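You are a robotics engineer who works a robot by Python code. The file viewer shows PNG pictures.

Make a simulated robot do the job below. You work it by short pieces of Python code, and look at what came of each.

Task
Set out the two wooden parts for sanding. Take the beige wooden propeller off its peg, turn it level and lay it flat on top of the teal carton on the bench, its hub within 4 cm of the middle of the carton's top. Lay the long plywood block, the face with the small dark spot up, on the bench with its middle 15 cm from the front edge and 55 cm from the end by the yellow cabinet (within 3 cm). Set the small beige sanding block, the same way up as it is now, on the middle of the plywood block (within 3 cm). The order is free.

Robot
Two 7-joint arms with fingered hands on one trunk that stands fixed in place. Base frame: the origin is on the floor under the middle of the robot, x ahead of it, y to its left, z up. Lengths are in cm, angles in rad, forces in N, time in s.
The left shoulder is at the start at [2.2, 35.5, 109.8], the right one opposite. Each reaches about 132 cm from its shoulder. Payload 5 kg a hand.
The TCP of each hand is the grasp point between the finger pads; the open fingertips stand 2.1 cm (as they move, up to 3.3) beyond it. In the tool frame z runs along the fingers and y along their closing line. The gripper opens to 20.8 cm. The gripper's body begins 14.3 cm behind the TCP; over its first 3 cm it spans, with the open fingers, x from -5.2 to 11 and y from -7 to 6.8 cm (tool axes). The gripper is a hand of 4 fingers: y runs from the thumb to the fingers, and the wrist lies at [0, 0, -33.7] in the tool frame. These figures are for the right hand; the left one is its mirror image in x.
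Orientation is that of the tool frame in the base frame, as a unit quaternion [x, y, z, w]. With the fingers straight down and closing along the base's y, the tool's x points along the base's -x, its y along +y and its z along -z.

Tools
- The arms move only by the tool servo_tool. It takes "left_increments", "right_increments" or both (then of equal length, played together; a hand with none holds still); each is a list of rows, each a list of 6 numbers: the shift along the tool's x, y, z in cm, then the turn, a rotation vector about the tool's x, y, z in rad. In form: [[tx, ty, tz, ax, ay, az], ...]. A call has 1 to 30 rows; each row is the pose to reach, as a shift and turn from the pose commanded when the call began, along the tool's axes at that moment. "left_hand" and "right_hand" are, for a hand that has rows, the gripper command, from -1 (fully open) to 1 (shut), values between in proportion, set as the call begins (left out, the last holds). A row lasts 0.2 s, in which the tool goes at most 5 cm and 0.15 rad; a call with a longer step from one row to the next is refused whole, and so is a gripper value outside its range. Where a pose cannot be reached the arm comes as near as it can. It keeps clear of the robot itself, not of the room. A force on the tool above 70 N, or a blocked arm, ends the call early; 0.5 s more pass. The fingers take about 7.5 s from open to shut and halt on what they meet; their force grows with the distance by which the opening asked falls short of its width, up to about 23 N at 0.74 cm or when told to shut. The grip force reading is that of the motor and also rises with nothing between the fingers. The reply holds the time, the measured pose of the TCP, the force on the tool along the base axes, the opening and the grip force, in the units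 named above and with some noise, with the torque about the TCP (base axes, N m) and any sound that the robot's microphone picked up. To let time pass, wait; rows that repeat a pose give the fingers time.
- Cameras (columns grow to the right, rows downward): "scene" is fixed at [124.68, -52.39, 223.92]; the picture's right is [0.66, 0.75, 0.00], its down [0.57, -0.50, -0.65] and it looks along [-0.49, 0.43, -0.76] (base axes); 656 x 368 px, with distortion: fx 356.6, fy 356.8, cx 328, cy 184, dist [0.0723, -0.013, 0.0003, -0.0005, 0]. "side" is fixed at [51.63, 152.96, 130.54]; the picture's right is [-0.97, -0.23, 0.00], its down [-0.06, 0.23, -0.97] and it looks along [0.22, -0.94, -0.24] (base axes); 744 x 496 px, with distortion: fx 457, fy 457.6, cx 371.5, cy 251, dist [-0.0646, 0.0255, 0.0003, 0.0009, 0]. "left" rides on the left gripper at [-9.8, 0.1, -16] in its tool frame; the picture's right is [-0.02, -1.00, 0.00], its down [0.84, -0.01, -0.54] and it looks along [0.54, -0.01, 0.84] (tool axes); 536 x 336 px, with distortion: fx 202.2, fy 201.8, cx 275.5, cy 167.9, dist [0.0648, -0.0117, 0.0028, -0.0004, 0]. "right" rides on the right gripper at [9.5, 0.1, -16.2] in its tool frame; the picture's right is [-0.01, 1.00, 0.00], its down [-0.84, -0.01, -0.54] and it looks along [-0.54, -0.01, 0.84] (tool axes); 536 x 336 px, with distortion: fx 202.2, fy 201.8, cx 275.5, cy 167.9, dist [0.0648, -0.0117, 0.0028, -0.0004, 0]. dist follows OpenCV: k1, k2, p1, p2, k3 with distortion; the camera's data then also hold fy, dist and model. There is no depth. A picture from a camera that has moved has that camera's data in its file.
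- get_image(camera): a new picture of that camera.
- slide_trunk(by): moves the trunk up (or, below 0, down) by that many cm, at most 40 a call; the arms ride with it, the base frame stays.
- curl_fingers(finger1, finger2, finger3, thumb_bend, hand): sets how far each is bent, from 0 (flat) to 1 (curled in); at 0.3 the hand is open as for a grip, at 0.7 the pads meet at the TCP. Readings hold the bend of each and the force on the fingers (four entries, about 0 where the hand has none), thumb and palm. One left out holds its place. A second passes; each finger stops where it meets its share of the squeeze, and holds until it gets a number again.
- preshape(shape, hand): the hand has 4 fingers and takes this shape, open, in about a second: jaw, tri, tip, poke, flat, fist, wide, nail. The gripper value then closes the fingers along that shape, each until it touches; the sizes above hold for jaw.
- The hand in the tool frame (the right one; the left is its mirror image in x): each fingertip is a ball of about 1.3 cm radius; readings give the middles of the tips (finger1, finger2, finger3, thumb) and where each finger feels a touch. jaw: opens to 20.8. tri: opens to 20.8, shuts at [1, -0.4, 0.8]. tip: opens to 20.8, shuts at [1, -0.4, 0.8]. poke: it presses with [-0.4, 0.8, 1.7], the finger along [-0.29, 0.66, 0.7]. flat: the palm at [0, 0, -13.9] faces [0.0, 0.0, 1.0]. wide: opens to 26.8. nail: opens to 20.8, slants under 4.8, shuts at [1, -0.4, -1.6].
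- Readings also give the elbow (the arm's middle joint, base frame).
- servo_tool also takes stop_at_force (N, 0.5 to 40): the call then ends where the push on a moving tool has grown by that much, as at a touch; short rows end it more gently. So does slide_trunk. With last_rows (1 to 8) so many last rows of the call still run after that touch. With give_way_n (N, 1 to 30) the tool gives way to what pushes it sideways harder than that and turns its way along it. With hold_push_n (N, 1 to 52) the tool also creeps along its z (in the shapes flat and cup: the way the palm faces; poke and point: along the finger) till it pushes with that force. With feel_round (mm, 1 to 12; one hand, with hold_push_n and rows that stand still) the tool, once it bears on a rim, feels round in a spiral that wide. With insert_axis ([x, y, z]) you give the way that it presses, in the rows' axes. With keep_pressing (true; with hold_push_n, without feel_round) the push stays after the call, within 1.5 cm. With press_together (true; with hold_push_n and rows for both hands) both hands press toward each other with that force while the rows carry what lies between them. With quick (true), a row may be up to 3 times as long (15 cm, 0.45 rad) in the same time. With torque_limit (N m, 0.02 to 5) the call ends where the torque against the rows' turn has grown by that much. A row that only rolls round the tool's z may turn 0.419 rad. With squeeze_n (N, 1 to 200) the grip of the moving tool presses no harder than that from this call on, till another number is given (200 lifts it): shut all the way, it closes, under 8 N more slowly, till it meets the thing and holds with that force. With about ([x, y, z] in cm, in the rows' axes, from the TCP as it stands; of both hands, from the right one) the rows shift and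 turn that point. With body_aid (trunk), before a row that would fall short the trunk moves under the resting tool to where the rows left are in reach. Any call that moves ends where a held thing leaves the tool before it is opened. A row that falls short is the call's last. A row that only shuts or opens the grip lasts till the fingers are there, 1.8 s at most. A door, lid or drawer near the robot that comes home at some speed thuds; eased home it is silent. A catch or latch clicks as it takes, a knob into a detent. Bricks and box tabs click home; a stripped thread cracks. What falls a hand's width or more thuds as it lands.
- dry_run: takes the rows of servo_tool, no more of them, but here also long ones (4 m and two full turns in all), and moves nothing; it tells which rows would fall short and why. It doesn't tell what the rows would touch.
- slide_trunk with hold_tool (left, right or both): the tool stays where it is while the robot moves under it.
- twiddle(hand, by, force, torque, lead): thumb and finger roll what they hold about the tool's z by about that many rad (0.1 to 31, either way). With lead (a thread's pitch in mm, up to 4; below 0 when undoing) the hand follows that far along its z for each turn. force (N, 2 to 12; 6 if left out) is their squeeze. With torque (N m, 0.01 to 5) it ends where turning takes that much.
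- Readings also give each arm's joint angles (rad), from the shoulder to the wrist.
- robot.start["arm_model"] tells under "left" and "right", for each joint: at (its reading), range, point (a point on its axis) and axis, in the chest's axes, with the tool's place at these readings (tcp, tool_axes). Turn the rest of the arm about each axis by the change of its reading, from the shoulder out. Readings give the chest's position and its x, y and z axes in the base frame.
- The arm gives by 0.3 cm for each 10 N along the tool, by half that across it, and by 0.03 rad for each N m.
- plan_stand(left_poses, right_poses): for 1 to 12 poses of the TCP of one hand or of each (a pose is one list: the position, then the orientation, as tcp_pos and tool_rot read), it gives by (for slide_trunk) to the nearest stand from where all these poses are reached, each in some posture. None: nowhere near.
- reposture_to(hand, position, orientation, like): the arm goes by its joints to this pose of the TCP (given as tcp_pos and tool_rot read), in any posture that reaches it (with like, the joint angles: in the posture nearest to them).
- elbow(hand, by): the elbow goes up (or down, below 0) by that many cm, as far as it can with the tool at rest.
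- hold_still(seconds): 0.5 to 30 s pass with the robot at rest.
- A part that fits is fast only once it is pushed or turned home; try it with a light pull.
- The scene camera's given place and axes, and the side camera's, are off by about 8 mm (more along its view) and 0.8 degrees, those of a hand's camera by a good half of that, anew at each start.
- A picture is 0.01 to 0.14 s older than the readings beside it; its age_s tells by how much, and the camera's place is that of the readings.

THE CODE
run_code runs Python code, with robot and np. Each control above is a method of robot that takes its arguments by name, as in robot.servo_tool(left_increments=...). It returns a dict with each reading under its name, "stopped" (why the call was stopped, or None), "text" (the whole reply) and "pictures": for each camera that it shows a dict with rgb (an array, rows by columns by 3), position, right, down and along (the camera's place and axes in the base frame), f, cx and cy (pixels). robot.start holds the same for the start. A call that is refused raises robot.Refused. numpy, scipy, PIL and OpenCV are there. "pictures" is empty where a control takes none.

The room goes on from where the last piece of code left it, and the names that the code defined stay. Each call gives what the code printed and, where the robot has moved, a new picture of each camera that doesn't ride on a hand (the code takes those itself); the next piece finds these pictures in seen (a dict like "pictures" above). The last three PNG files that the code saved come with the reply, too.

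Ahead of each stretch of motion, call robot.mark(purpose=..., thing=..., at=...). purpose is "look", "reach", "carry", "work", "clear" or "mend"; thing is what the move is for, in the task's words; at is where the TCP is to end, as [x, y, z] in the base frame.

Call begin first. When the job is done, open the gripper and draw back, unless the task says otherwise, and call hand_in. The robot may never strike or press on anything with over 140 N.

Request:
begin()

```text
The code runs in /workdir/runs/start0.
clock: 0.0
left_tcp_pos: [20.6, 53.25, 128.42]
left_tool_rot: [-0.353, 0.935, -0.001, 0.0]
left_ft_force: [0.0, 0.9, 0.3]
left_wrist_torque: [0.0, -0.05, -0.01]
left_gripper_width: 20.79
left_finger_force: 0.1
left_shape: jaw
left_bend: [0.3, 0.3, 0.3, 0.3]
left_finger forces: [0.1, 0.0, 0.0, 0.0, 0.1, 0.1]
left_fingertips: [[-2.84, 11.7, 0.81], [2.88, 11.68, 0.86], [2.94, -11.69, 0.81], [-2.91, -11.76, 0.76]]
left_joint angles: [0.651, 2.283, 0.25, 2.028, -0.506, 2.011, -0.29]
left_elbow: [-15.36, 73.46, 139.02]
right_tcp_pos: [44.91, -75.36, 124.43]
right_tool_rot: [0.0, 1.0, 0.001, 0.0]
right_ft_force: [0.1, 0.0, 0.3]
right_wrist_torque: [0.0, 0.0, -0.02]
right_gripper_width: 20.77
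right_finger_force: 0.0
right_shape: jaw
right_bend: [0.3, 0.3, 0.3, 0.3]
right_finger forces: [0.0, 0.0, 0.0, 0.0, 0.1, 0.0]
right_fingertips: [[2.88, 11.6, 0.92], [-2.92, 11.54, 0.94], [-2.86, -11.59, 0.91], [2.93, -11.68, 0.81]]
right_joint angles: [0.162, 2.215, 0.183, 1.527, -0.911, 1.897, 1.649]
right_elbow: [1.11, -75.98, 141.07]
trunk travel left (down, up): [-47.5, 14.6]
chest position: [0.25, 0.04, 109.73]
chest axes: [[1.0, 0.0, -0.0078], [0.0, 1.0, 0.0], [0.0078, 0.0, 1.0]]
at 0 s; pictures: scene, side
```

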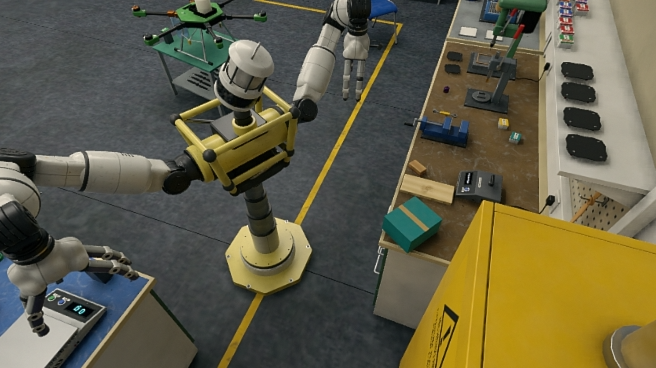

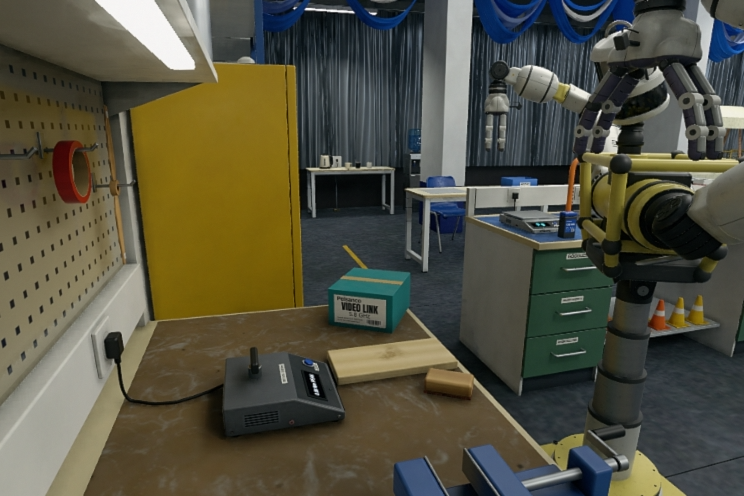

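```python
from PIL import Image
import cv2
print(robot.start.keys())
P=robot.start['pictures']
for k,v in P.items():
    print(k,{a:b for a,b in v.items() if a!='rgb'})
print(robot.start['arm_model'])
def save(img,name,box=None,s=1):
    im=Image.fromarray(np.asarray(img).astype(np.uint8))
    if box: im=im.crop(box)
    im=im.resize((int(im.width*s),int(im.height*s)),Image.LANCZOS); im.save(name)
save(P['scene']['rgb'],'a.png',(360,100,656,300),5)
save(P['side']['rgb'],'b.png',None,2)
```

```text
dict_keys(['stopped', 'text', 'clock', 'left_tcp_pos', 'left_tool_rot', 'left_ft_force', 'left_wrist_torque', 'left_gripper_width', 'left_finger_force', 'left_shape', 'left_bend', 'left_finger forces', 'left_fingertips', 'left_joint angles', 'left_elbow', 'right_tcp_pos', 'right_tool_rot', 'right_ft_force', 'right_wrist_torque', 'right_gripper_width', 'right_finger_force', 'right_shape', 'right_bend', 'right_finger forces', 'right_fingertips', 'right_joint angles', 'right_elbow', 'trunk travel left (down, up)', 'chest position', 'chest axes', 'pictures', 'arm_model'])
scene {'position': array([124.68, -52.39, 223.92]), 'right': array([0.6619, 0.7496, 0.    ]), 'down': array([ 0.5686, -0.5021, -0.6516]), 'along': array([-0.4884,  0.4313, -0.7586]), 'f': 356.6, 'cx': 328.0, 'cy': 184.0, 'fy': 356.8, 'dist': array([ 0.0723, -0.013 ,  0.0003, -0.0005,  0.    ]), 'model': 'radial', 'age_s': 0.025}
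right {'position': array([ 35.41, -75.23, 140.84]), 'right': array([1.540e-02, 9.999e-01, 4.000e-04]), 'down': array([ 0.8431, -0.0132,  0.5376]), 'along': array([ 0.5375, -0.008 , -0.8432]), 'f': 202.2, 'cx': 275.5, 'cy': 167.9, 'fy': 201.8, 'dist': array([ 0.0648, -0.0117,  0.0028, -0.0004,  0.    ]), 'model': 'radial', 'age_s': 0.04}
left {'position': array([ 27.88,  59.96, 144.34]), 'right': array([ 0.6736, -0.7391,  0.0011]), 'down': array([-0.623 , -0.567 ,  0.5389]), 'along': array([-0.3977, -0.3636, -0.8424]), 'f': 202.2, 'cx': 275.5, 'cy': 167.9, 'fy': 201.8, 'dist': array([ 0.0648, -0.0117,  0.0028, -0.0004,  0.    ]), 'model': 'radial', 'age_s': 0.042}
side {'position': array([ 51.63, 152.96, 130.54]), 'right': array([-0.9732, -0.2299,  0.    ]), 'down': array([-0.0555,  0.2349, -0.9704]), 'along': array([ 0.2231, -0.9445, -0.2413]), 'f': 457.0, 'cx': 371.5, 'cy': 251.0, 'fy': 457.6, 'dist': array([-0.0646,  0.0255,  0.0003,  0.0009,  0.    ]), 'model': 'radial', 'age_s': 0.04}
{'left': {'at': [0.65153, 2.28272, 0.24888, 2.0279, -0.50684, 2.00992, -0.2906], 'range': [[-1.15192, 2.96706], [-0.40143, 2.56563], [-2.56563, 2.56563], [0.03491, 2.51327], [-2.86234, 2.86234], [-2.00713, 2.00713], [-3.00197, 3.00197]], 'point': [[2.0, 26.86, 0.0], [2.0, 35.53, 0.0], [-4.05, 47.1, 7.94], [-15.74, 73.51, 29.21], [-4.47, 68.57, 38.64], [20.0, 53.26, 52.43], [20.04, 53.26, 46.93]], 'axis': [[0.0, -1.0, 0.0], [0.7952, 0.0, 0.6064], [0.3961, -0.7571, -0.5195], [0.6409, 0.6332, -0.4341], [-0.7649, 0.4786, -0.4311], [0.5286, 0.8488, 0.0045], [-0.008, -0.0003, 1.0]], 'slides': [False, False, False, False, False, False, False], 'tcp': [20.27, 53.27, 18.72], 'tool_axes': [[-0.7497, -0.6618, -0.0062], [-0.6618, 0.7497, -0.0051], [0.008, 0.0003, -1.0]]}, 'right': {'at': [0.16266,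 2.21535, 0.18239, 1.52769, -0.91141, 1.89682, 1.64934], 'range': [[-1.15192, 2.96706], [-0.40143, 2.56563], [-2.56563, 2.56563], [0.03491, 2.51327], [-2.86234, 2.86234], [-2.00713, 2.00713], [-3.00197, 3.00197]], 'point': [[2.0, -26.86, 0.0], [2.0, -35.54, 0.0], [0.52, -47.76, 9.06], [0.57, -75.87, 31.34], [14.23, -77.73, 38.42], [44.36, -75.35, 48.9], [44.4, -75.35, 43.4]], 'axis': [[0.0, -1.0, 0.0], [-0.9868, 0.0, -0.1619], [-0.0973, -0.7994, 0.5929], [-0.3063, 0.5908, 0.7464], [0.9419, 0.0745, 0.3276], [-0.0786, 0.9969, -0.0006], [0.0078, 0.0, -1.0]], 'slides': [False, False, False, False, False, False, False], 'tcp': [44.62, -75.35, 15.18], 'tool_axes': [[-1.0, -0.0001, -0.0078], [-0.0001, 1.0, 0.0], [0.0078, 0.0, -1.0]]}}
at 0 s; pictures: a.png, b.png
```

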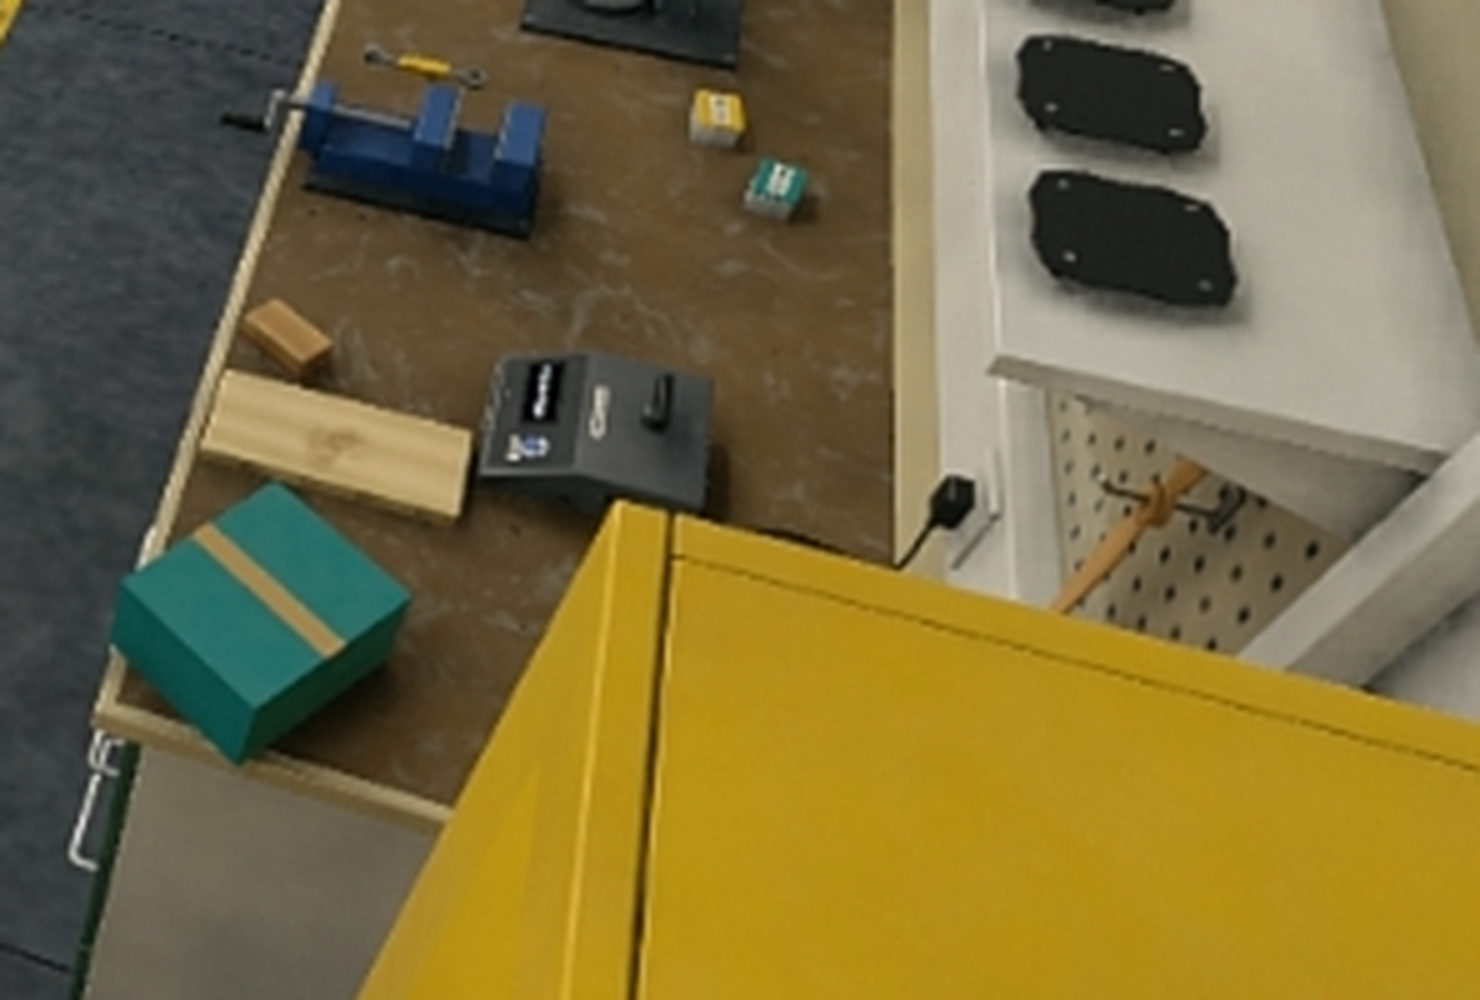

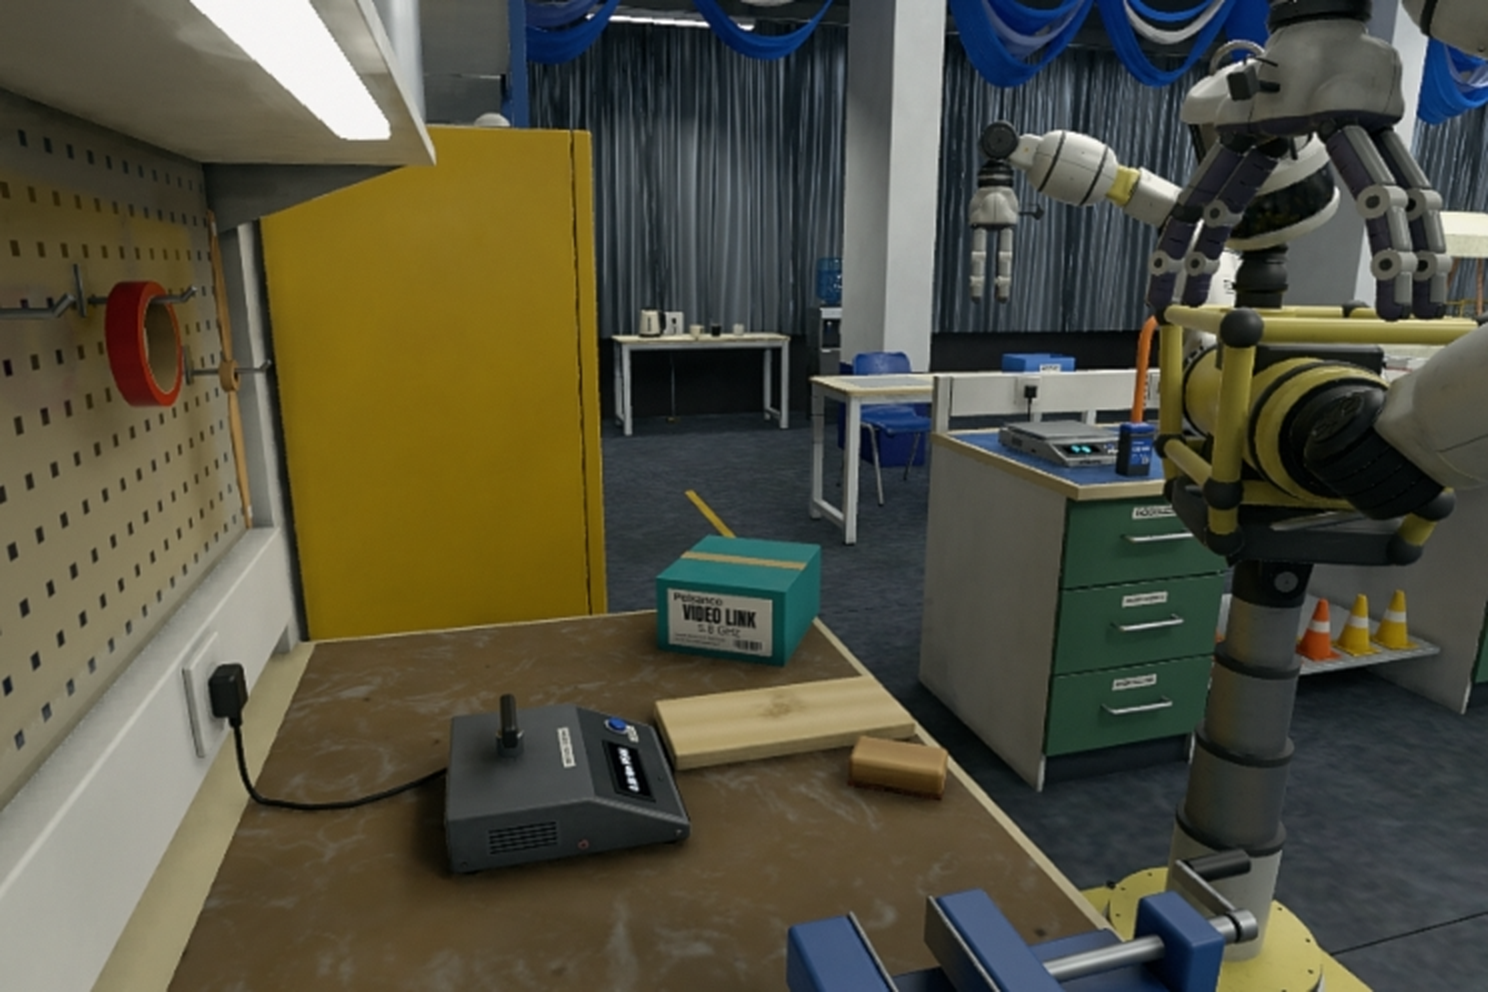

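```python
def avg(cam,n=8):
    L=[robot.get_image(camera=cam)['pictures'][cam] for i in range(n)]
    d=dict(L[-1]); d['rgb']=np.mean([l['rgb'].astype(float) for l in L],0); return d
S0=avg('scene'); D0=avg('side')
save(np.hstack([P['left']['rgb'],P['right']['rgb']]),'a.png',None,1.5)
save(D0['rgb'],'b.png',(300,250,520,420),7)
save(D0['rgb'],'c.png',(40,80,200,290),6)
```

```text
at 0 s; pictures: a.png, b.png, c.png
```

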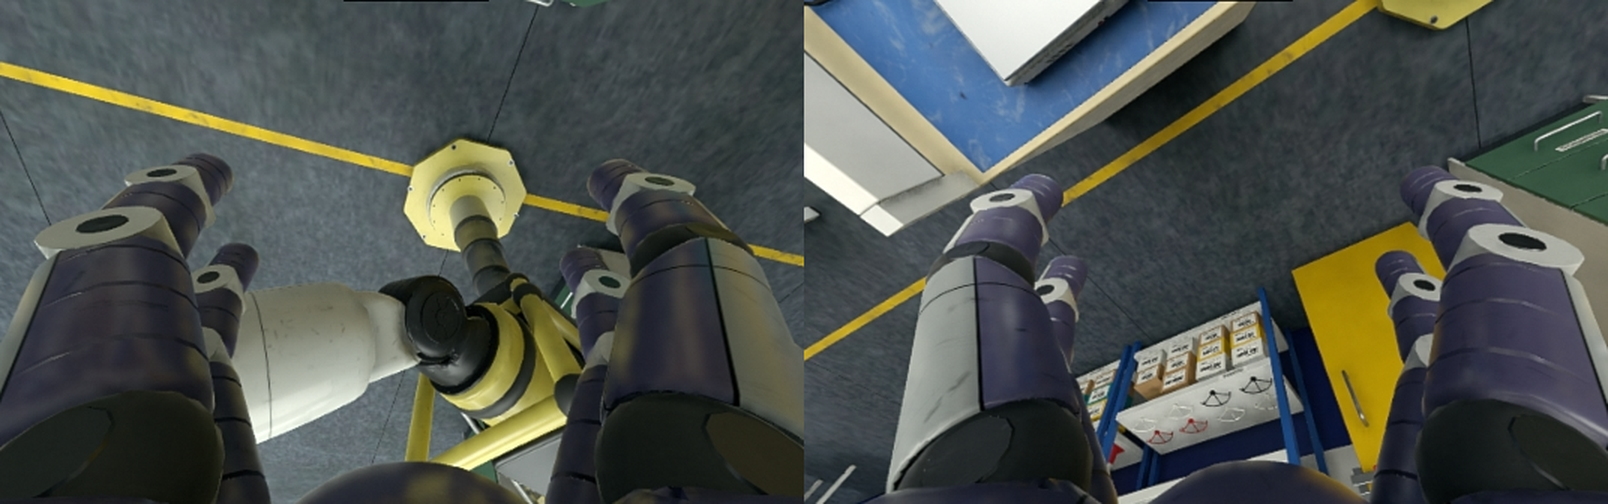

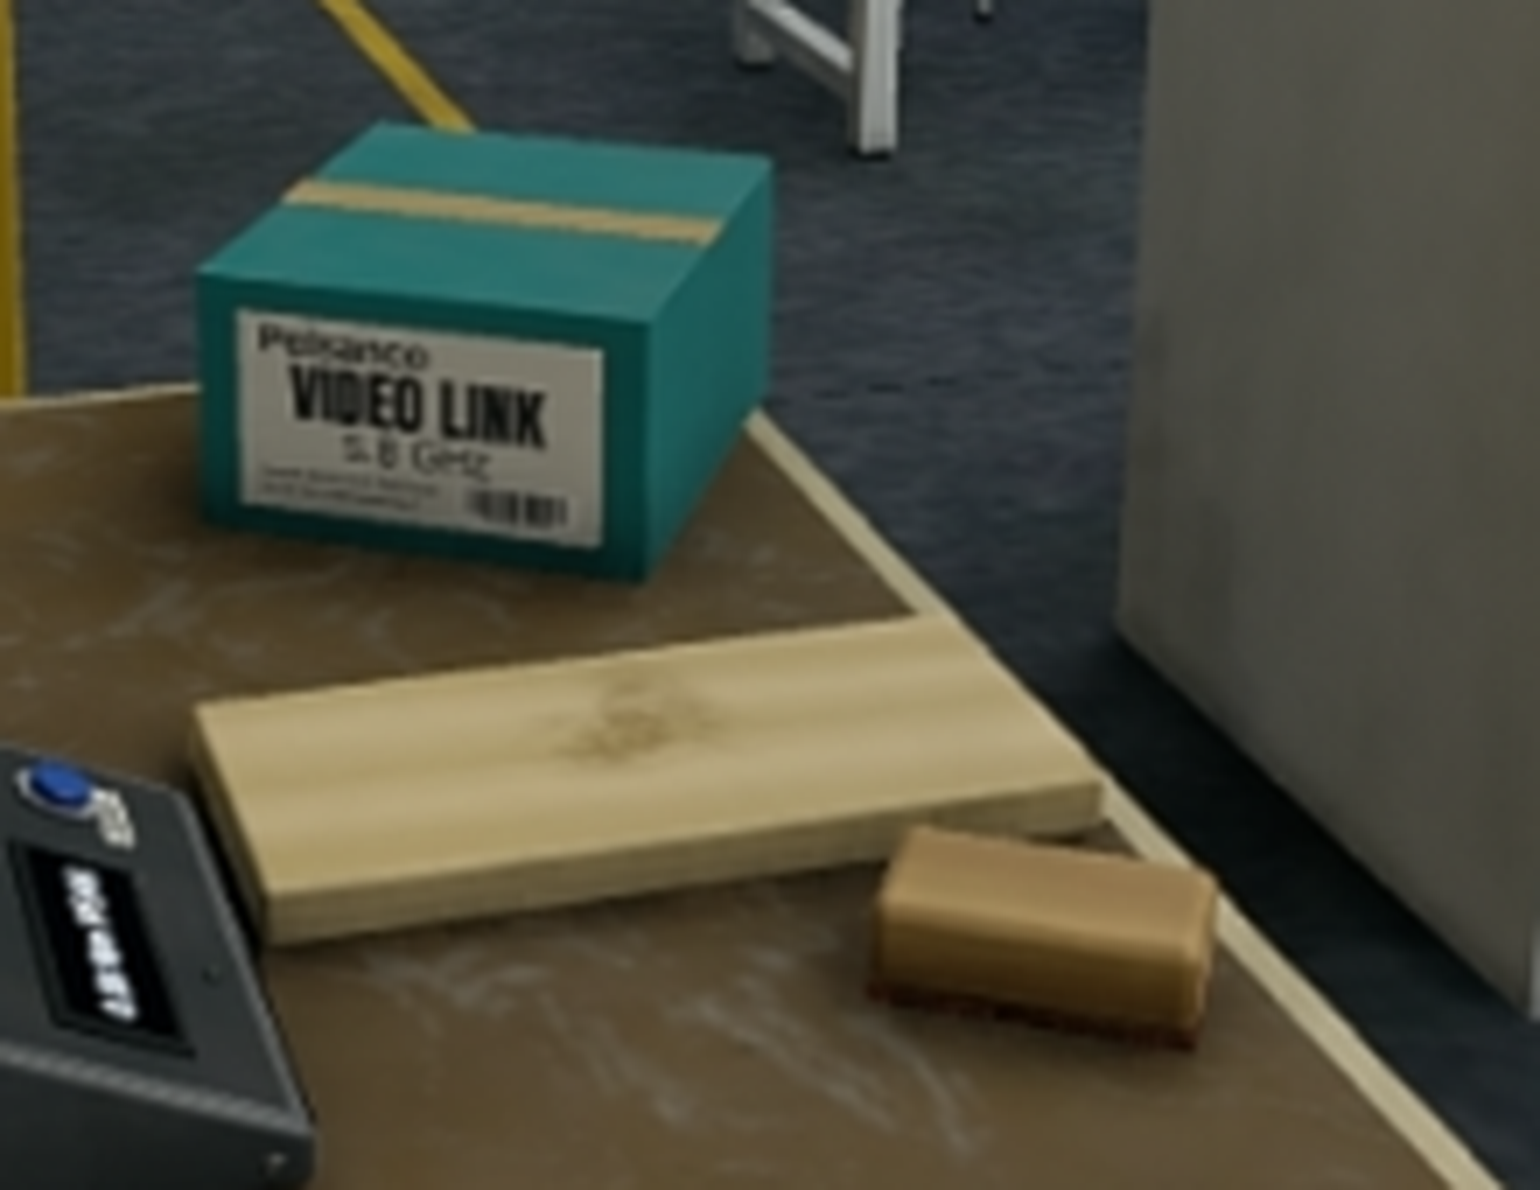

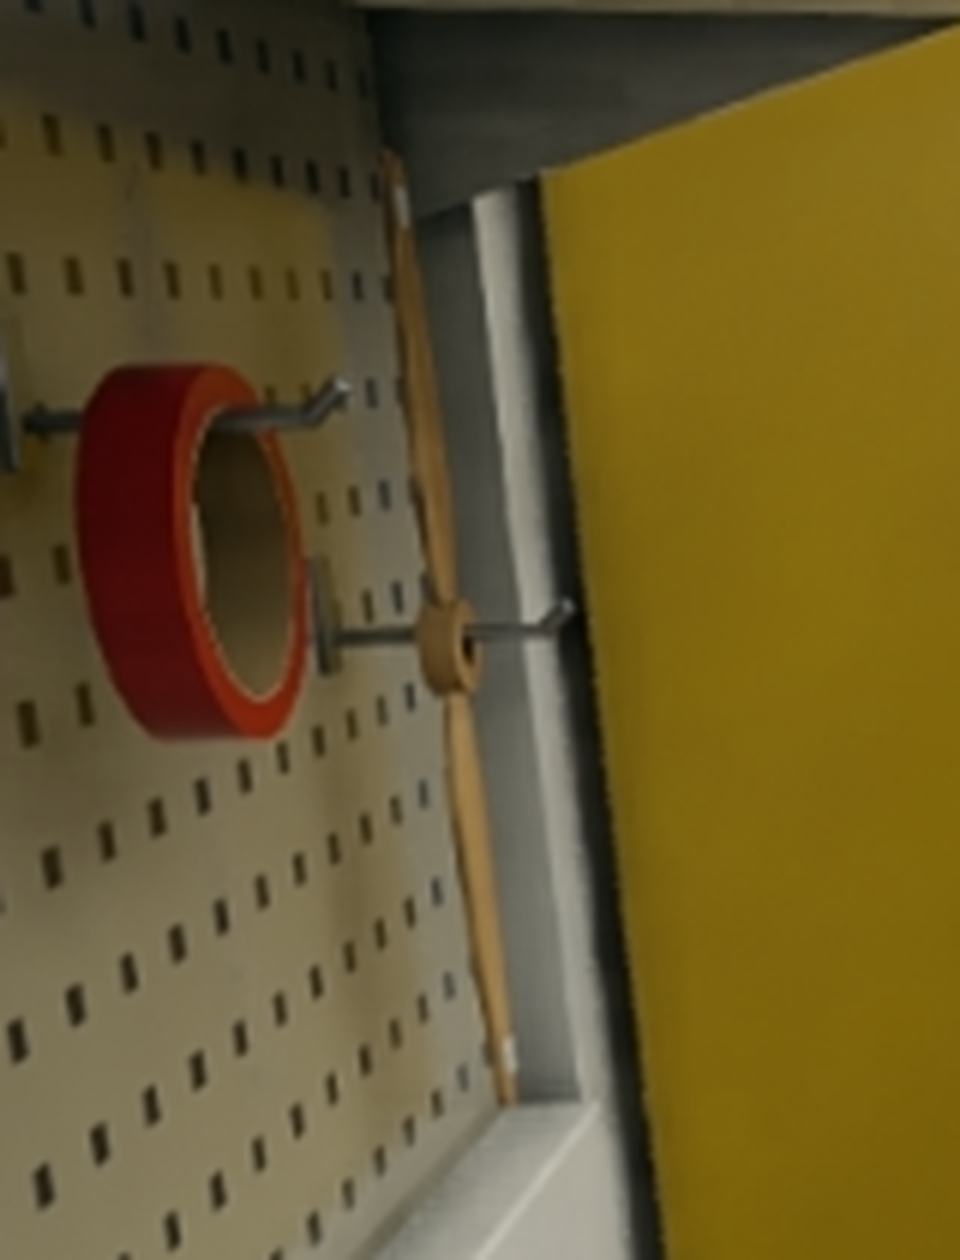

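```python
from scipy.spatial.transform import Rotation as Rot
np.set_printoptions(precision=2,suppress=True,linewidth=160)
def K(c): return np.array([[c['f'],0,c['cx']],[0,c['fy'],c['cy']],[0,0,1.]])
def Rc(c):
    R=np.array([c['right'],c['down'],c['along']]).T
    u,_,v=np.linalg.svd(R); return u@v
def ray(c,uv):
    p=cv2.undistortPointsIter(np.array([[uv]],float),K(c),np.array(c['dist']),None,None,(3,50,1e-9))[0,0]
    d=Rc(c)@np.array([p[0],p[1],1]); return np.array(c['position'],float),d/np.linalg.norm(d)
def proj(c,X):
    X=np.atleast_2d(np.array(X,float)); Y=(X-c['position'])@Rc(c)
    return cv2.projectPoints(Y,np.zeros(3),np.zeros(3),K(c),np.array(c['dist']))[0][:,0]
def tri(*obs):
    A=np.zeros((3,3));b=np.zeros(3);rs=[]
    for c,uv in obs:
        o,d=ray(c,uv);M=np.eye(3)-np.outer(d,d);A+=M;b+=M@o;rs.append((o,M))
    X=np.linalg.solve(A,b); return X,[round(float(np.linalg.norm(M@(X-o))),2) for o,M in rs]
def onz(c,uv,z):
    o,d=ray(c,uv); return o+d*(z-o[2])/d[2]
def px(p,box,s): return (box[0]+p[0]/s-0.5,box[1]+p[1]/s-0.5)
save(S0['rgb'],'a.png',(370,150,510,270),10)
save(S0['rgb'],'b.png',(540,160,656,250),12)
```

```text
at 0 s; pictures: a.png, b.png
```

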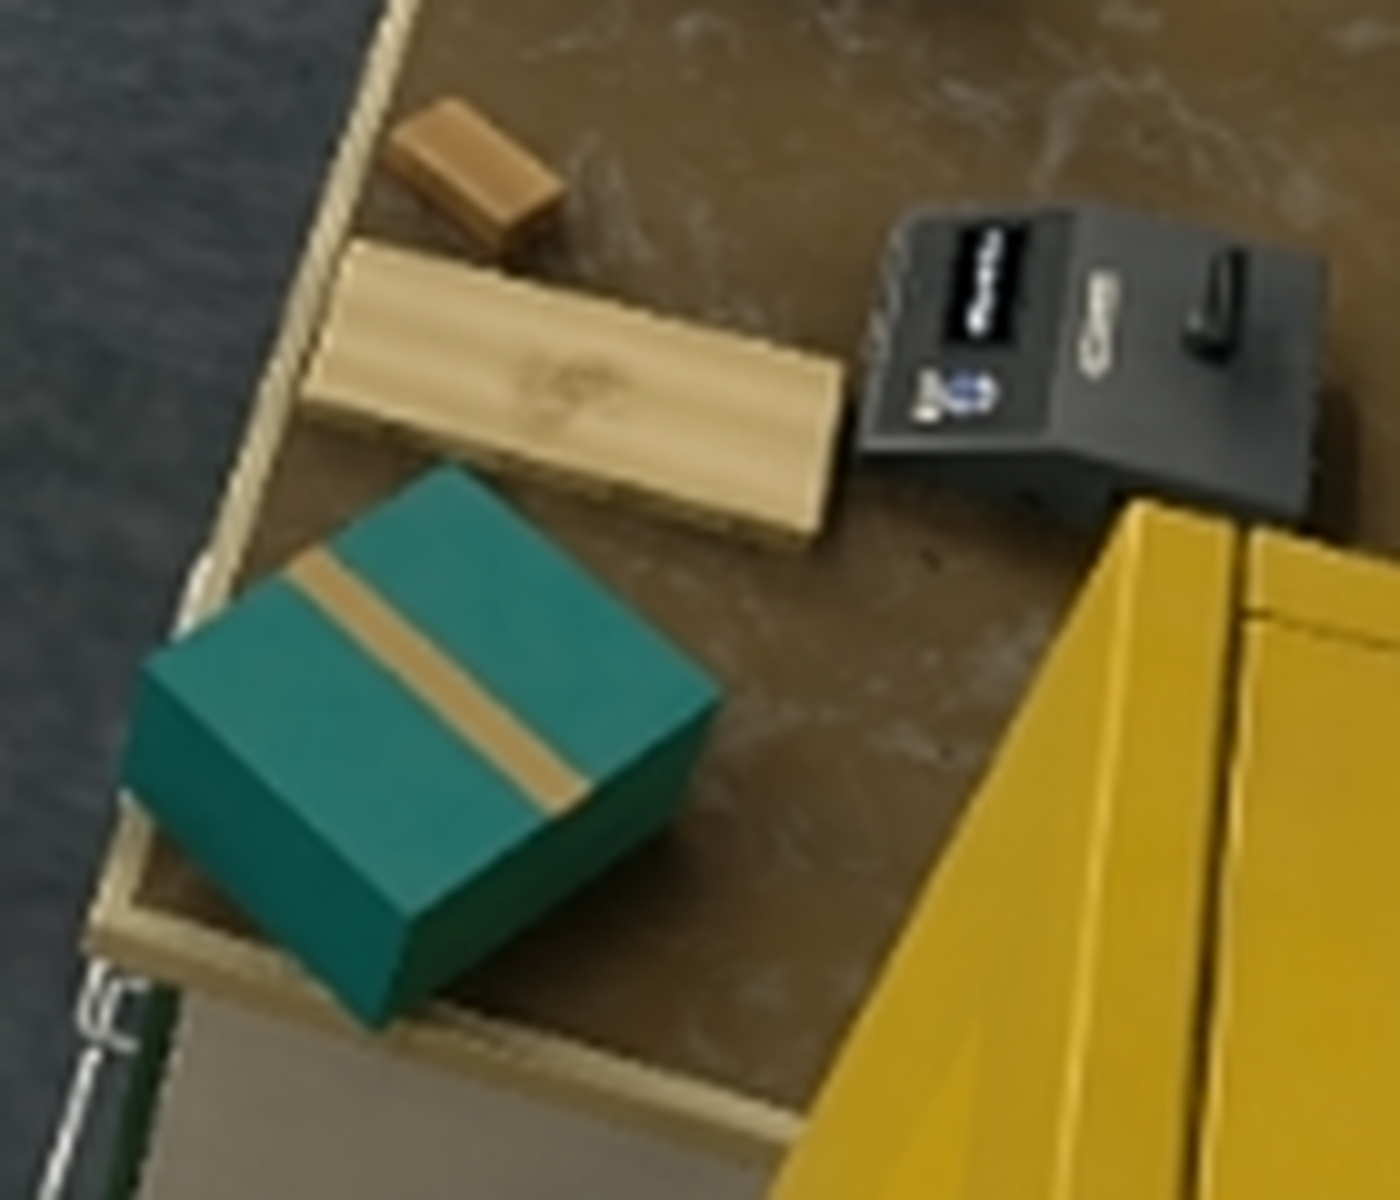

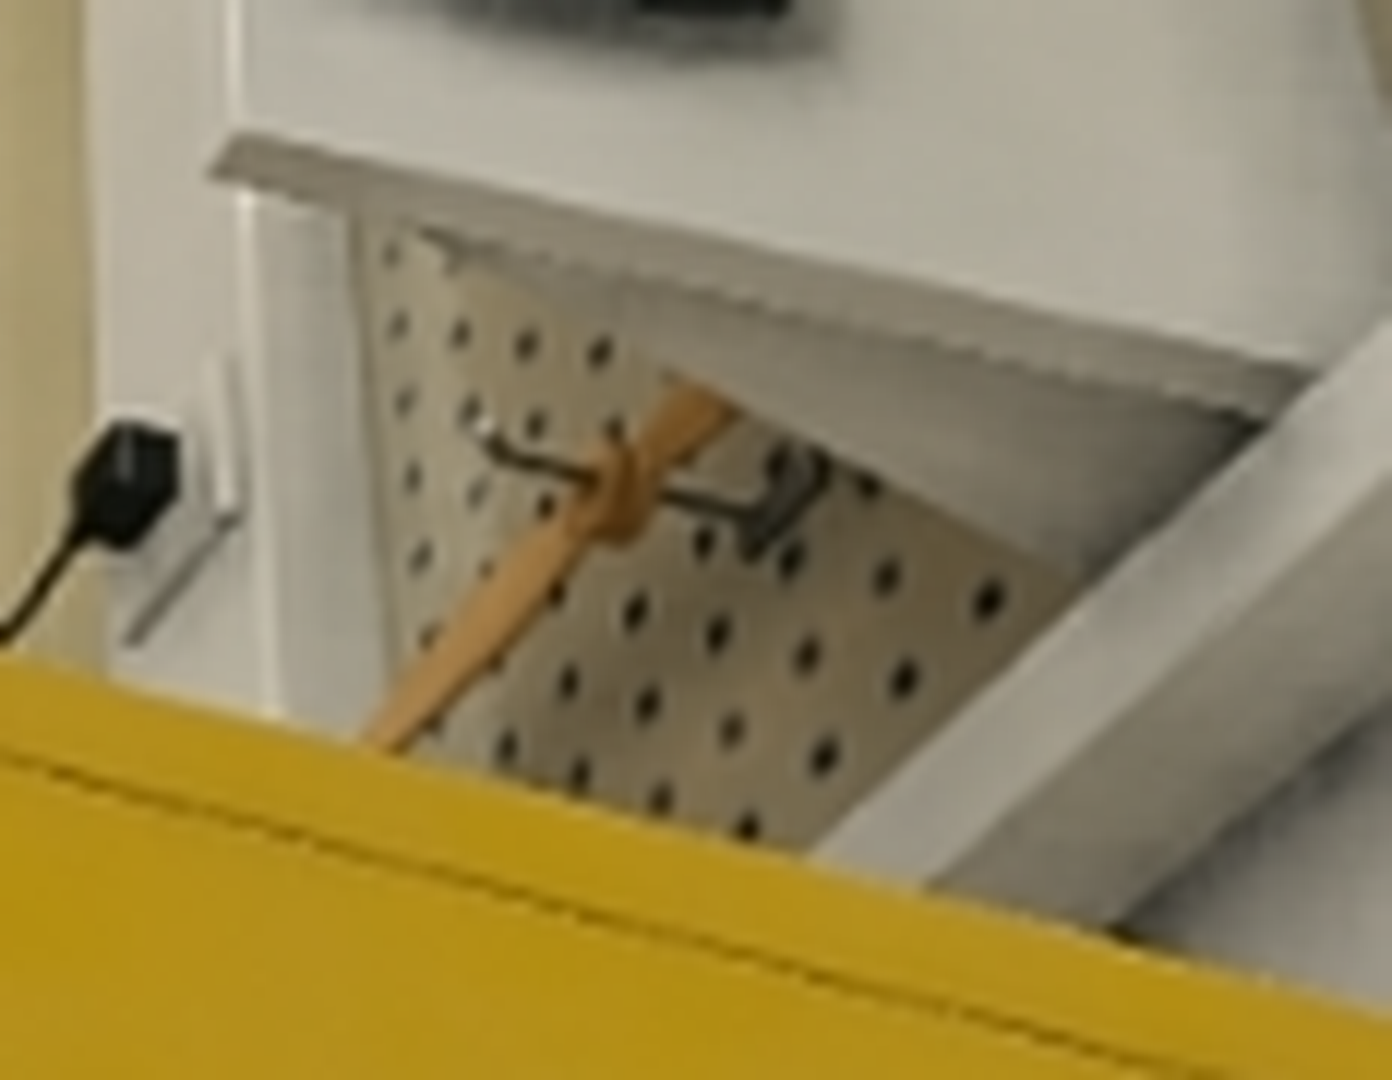

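```python
sa=lambda *p:px(p,(370,150),10); sb=lambda *p:px(p,(540,160),12)
db=lambda *p:px(p,(300,250),7); dc=lambda *p:px(p,(40,80),6); d2=lambda *p:px(p,(0,0),2); s5=lambda *p:px(p,(360,100),5)
pts={
'cart1':(sa(449,459),db(652,322)),
'cart2':(sa(724,693),db(195,272)),
'cart3':(sa(410,921),db(383,121)),
'cart4':(sa(143,664),db(773,157)),
'ply1':(sa(353,238),db(1102,779)),
'ply2':(sa(845,363),db(270,894)),
'ply3':(sa(817,529),db(194,706)),
'ply4':(sa(303,395),db(945,613)),
'sand':(sa(478,160),db(1050,882)),
'btn':(sa(972,393),db(58,780)),
'hub':(sb(615,492),dc(449,647)),
'pegtip':(sb(482,425),dc(568,606)),
'pegbend':(sb(497,453),dc(547,629)),
'pegbase':(sb(765,522),dc(333,637)),
'shelfc':(sb(212,175),d2(435,165)),
'cabtop':(sa(1135,500),d2(590,130)),
'plug':(sb(128,480),d2(228,688)),
'spindle':(sa(1230,258),d2(507,698)),
}
for k,(a,b) in pts.items(): print(k,*tri((S0,a),(D0,b)))
```

```text
cart1 [71.69 48.04 92.58] [0.63, 0.63]
cart2 [88.74 46.58 92.73] [0.26, 0.26]
cart3 [87.16 26.81 93.09] [0.43, 0.43]
cart4 [70.4  28.32 92.97] [0.64, 0.64]
ply1 [55.02 62.58 84.06] [0.83, 0.83]
ply2 [77.6  74.48 83.99] [0.52, 0.52]
ply3 [83.26 64.24 84.34] [0.46, 0.46]
ply4 [60.75 52.11 84.36] [0.7, 0.7]
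sand [56.13 71.06 85.04] [0.91, 0.91]
btn [83.86 74.73 86.97] [0.53, 0.53]
hub [126.27  72.42 120.37] [0.59, 0.59]
pegtip [122.66  70.51 121.71] [0.57, 0.57]
pegbend [123.43  70.76 120.89] [0.6, 0.6]
pegbase [129.56  74.1  120.77] [0.69, 0.69]
shelfc [115.39  47.01 143.89] [0.52, 0.52]
cabtop [108.53  14.1  152.56] [0.2, 0.2]
plug [114.65  90.53  94.37] [0.2, 0.2]
spindle [89.54 84.96 93.88] [0.04, 0.04]
at 0 s; pictures: none, as the robot has not moved
```

```python
for z in (82,):
    print('scene corner',onz(S0,sa(92,918),z),'front',onz(S0,sa(388,0),z),'end',onz(S0,sa(790,1143),z), onz(S0,(444,40),z))
    print('side front',onz(D0,db(765,408),z),onz(D0,db(1503,1188),z),'end',onz(D0,d2(305,642),z),onz(D0,db(198,383),z))
print(tri((S0,sa(808,548)),(D0,db(192,760))))
def ortho(c,z,O,u,v,ur,vr,s=10):
    U,V=np.meshgrid(np.arange(ur[0],ur[1],1/s),np.arange(vr[1],vr[0],-1/s))
    X=O[None,:2]+U.reshape(-1,1)*u[None,:2]+V.reshape(-1,1)*v[None,:2]
    X=np.c_[X,np.full(len(X),z)]
    Y=(X-c['position'])@Rc(c); x=Y[:,0]/Y[:,2]; y=Y[:,1]/Y[:,2]; r=x*x+y*y
    k1,k2,p1,p2,_=c['dist']; f=1+k1*r+k2*r*r
    xd=x*f+2*p1*x*y+p2*(r+2*x*x); yd=y*f+p1*(r+2*y*y)+2*p2*x*y
    mx=(xd*c['f']+c['cx']); my=(yd*c['fy']+c['cy']); bad=(Y[:,2]<=0)|(r>3.5); mx[bad]=-10
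    im=cv2.remap(np.clip(c['rgb'],0,255).astype(np.uint8),mx.reshape(U.shape).astype(np.float32),my.reshape(U.shape).astype(np.float32),cv2.INTER_CUBIC)
    im=im.copy()
    for a in range(int(np.ceil(ur[0]/10))*10,ur[1],10):
        for b in range(int(np.ceil(vr[0]/10))*10,vr[1],10):
            p=(int((a-ur[0])*s),int((vr[1]-b)*s)); cv2.drawMarker(im,p,(255,0,0),cv2.MARKER_CROSS,8,1); cv2.putText(im,f'{a},{b}',(p[0]+3,p[1]-3),0,0.33,(255,255,255),1)
    return im
th=np.radians(28); u=np.array([np.cos(th),np.sin(th),0]); v=np.array([-np.sin(th),np.cos(th),0]); O=onz(S0,sa(92,918),82)
save(np.hstack([ortho(S0,82,O,u,v,(-10,75),(-10,110),9),ortho(D0,82,O,u,v,(-10,75),(-10,110),9)]),'a.png')
```

```text
scene corner [74.75 22.8  82.  ] front [44.17 79.74 82.  ] end [102.45  37.36  82.  ] [-17.88 194.62  82.  ]
side front [69.97 27.68 82.  ] [43.15 78.09 82.  ] end [137.26  54.16  82.  ] [94.08 30.35 82.  ]
(array([83.23, 64.45, 82.54]), [0.39, 0.39])
at 0 s; pictures: a.png
```

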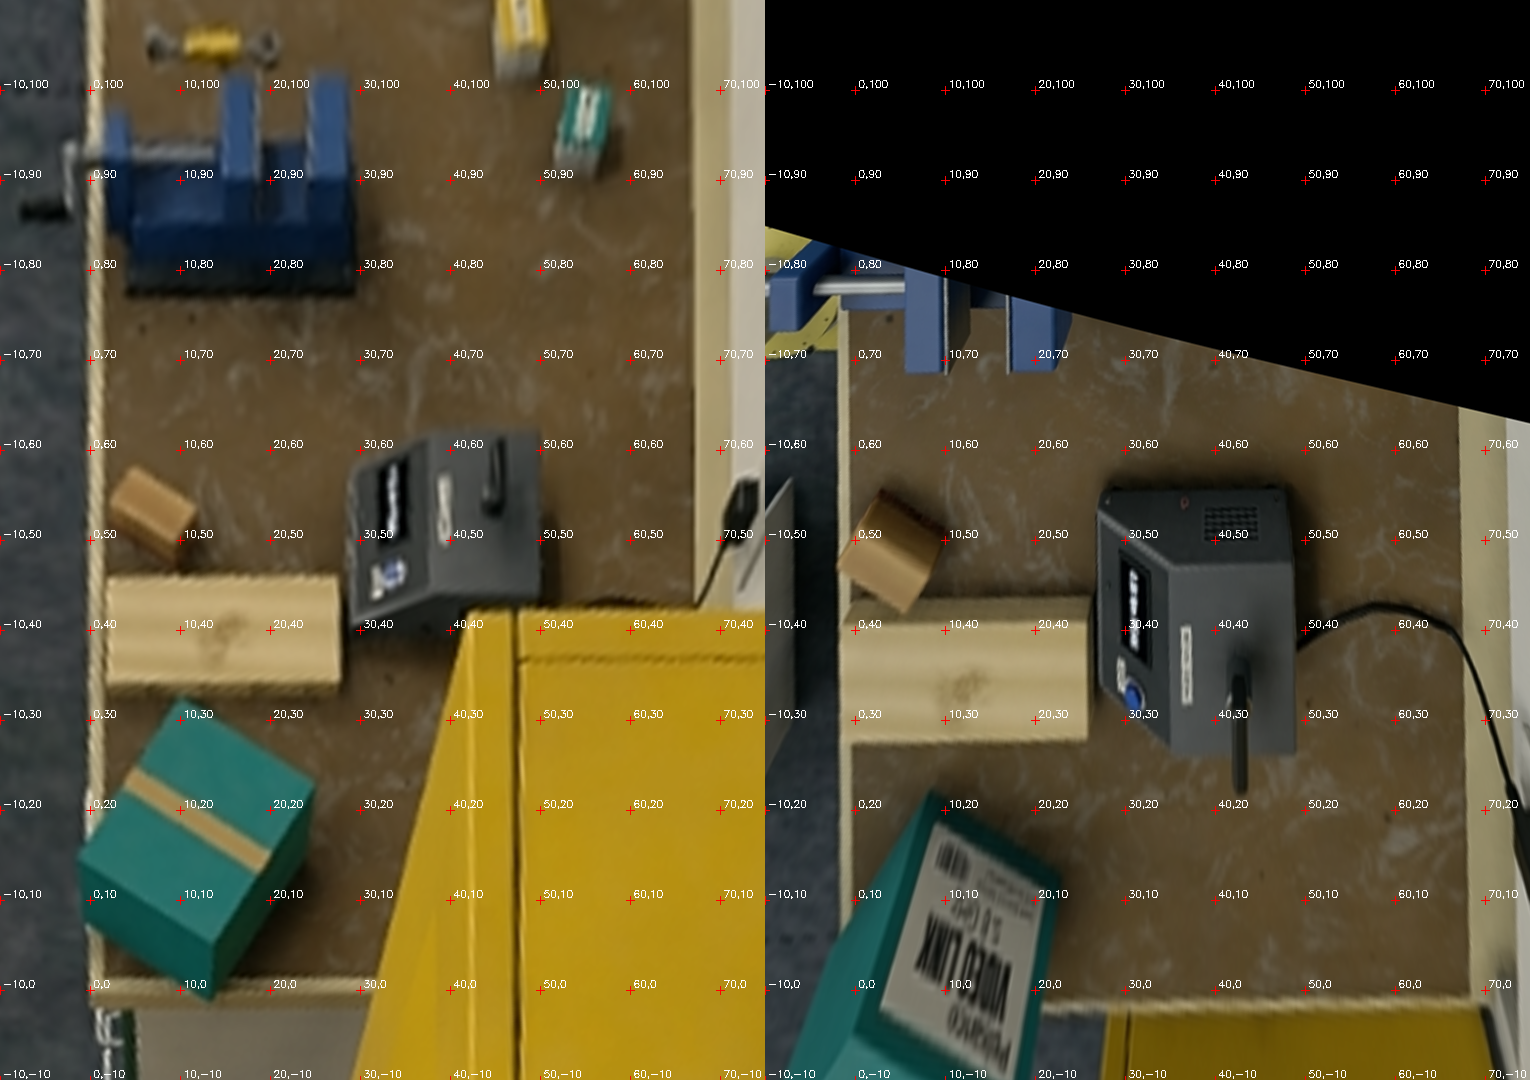

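```python
from scipy.spatial.transform import Slerp
Z=np.array([0,0,1.])
def Rdown(deg):
    a=np.radians(deg); x=np.array([np.cos(a),np.sin(a),0]); z=-Z; return Rot.from_matrix(np.c_[x,np.cross(z,x),z])
def Rxz(x,z):
    z=np.array(z,float);z/=np.linalg.norm(z);x=np.array(x,float);x=x-z*(x@z);x/=np.linalg.norm(x); return Rot.from_matrix(np.c_[x,np.cross(z,x),z])
cmd={'p':np.array(robot.start['left_tcp_pos']),'R':Rot.from_quat(robot.start['left_tool_rot'])}
def rows_of(poses):
    return [list(map(float,np.r_[cmd['R'].inv().apply(np.array(p)-cmd['p']),(cmd['R'].inv()*R).as_rotvec()])) for p,R in poses]
hub=np.array([126.27,72.42,120.37])
Rh=Rxz(-Z,u)
seq=[((56,71,102),Rdown(178)),((56,71,85),Rdown(178)),((69,63,88),Rdown(208)),((62,78,85),Rdown(208)),((62,78,100),Rdown(208)),(hub-20*u,Rh),(hub-5*u,Rh),(hub-0.5*u,Rh),(hub-20*u,Rh),((79.5,37.4,95),Rdown(208))]
r=robot.dry_run(left_increments=rows_of(seq)); print(r['text'])
print(robot.plan_stand(left_poses=[list(map(float,np.r_[p,R.as_quat()])) for p,R in seq])['text'])
# fingertips overlay
for c,n,box in ((S0,'a.png',None),(D0,'b.png',None)):
    s=2
    im=np.array(Image.fromarray(c['rgb'].astype(np.uint8)).resize((c['rgb'].shape[1]*s,c['rgb'].shape[0]*s),Image.LANCZOS))
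    for h in('left','right'):
        T=Rot.from_quat(robot.start[h+'_tool_rot']).apply(robot.start[h+'_fingertips'])+robot.start[h+'_tcp_pos']
        for q in proj(c,T): cv2.circle(im,tuple(((q+.5)*s-.5).round().astype(int)),2,(255,0,0),-1)
    save(im,n)
```

```text
left hand would fall short: row 7, 8, 9 (row 7: joint 1, 2 at its end (1 is at the shoulder); short by 2.2 cm and 0.0 rad; another posture of the arm reaches the last pose; with body_aid the robot looks for a place from which the rows are in reach)
left fingertips at the last pose, as now bent (base frame): [[76.6, 49.3, 94.1], [71.4, 46.5, 94.1], [82.5, 25.9, 94.0], [87.6, 28.6, 94.0]]
by: None
at 0 s; pictures: scene, side, a.png, b.png
```

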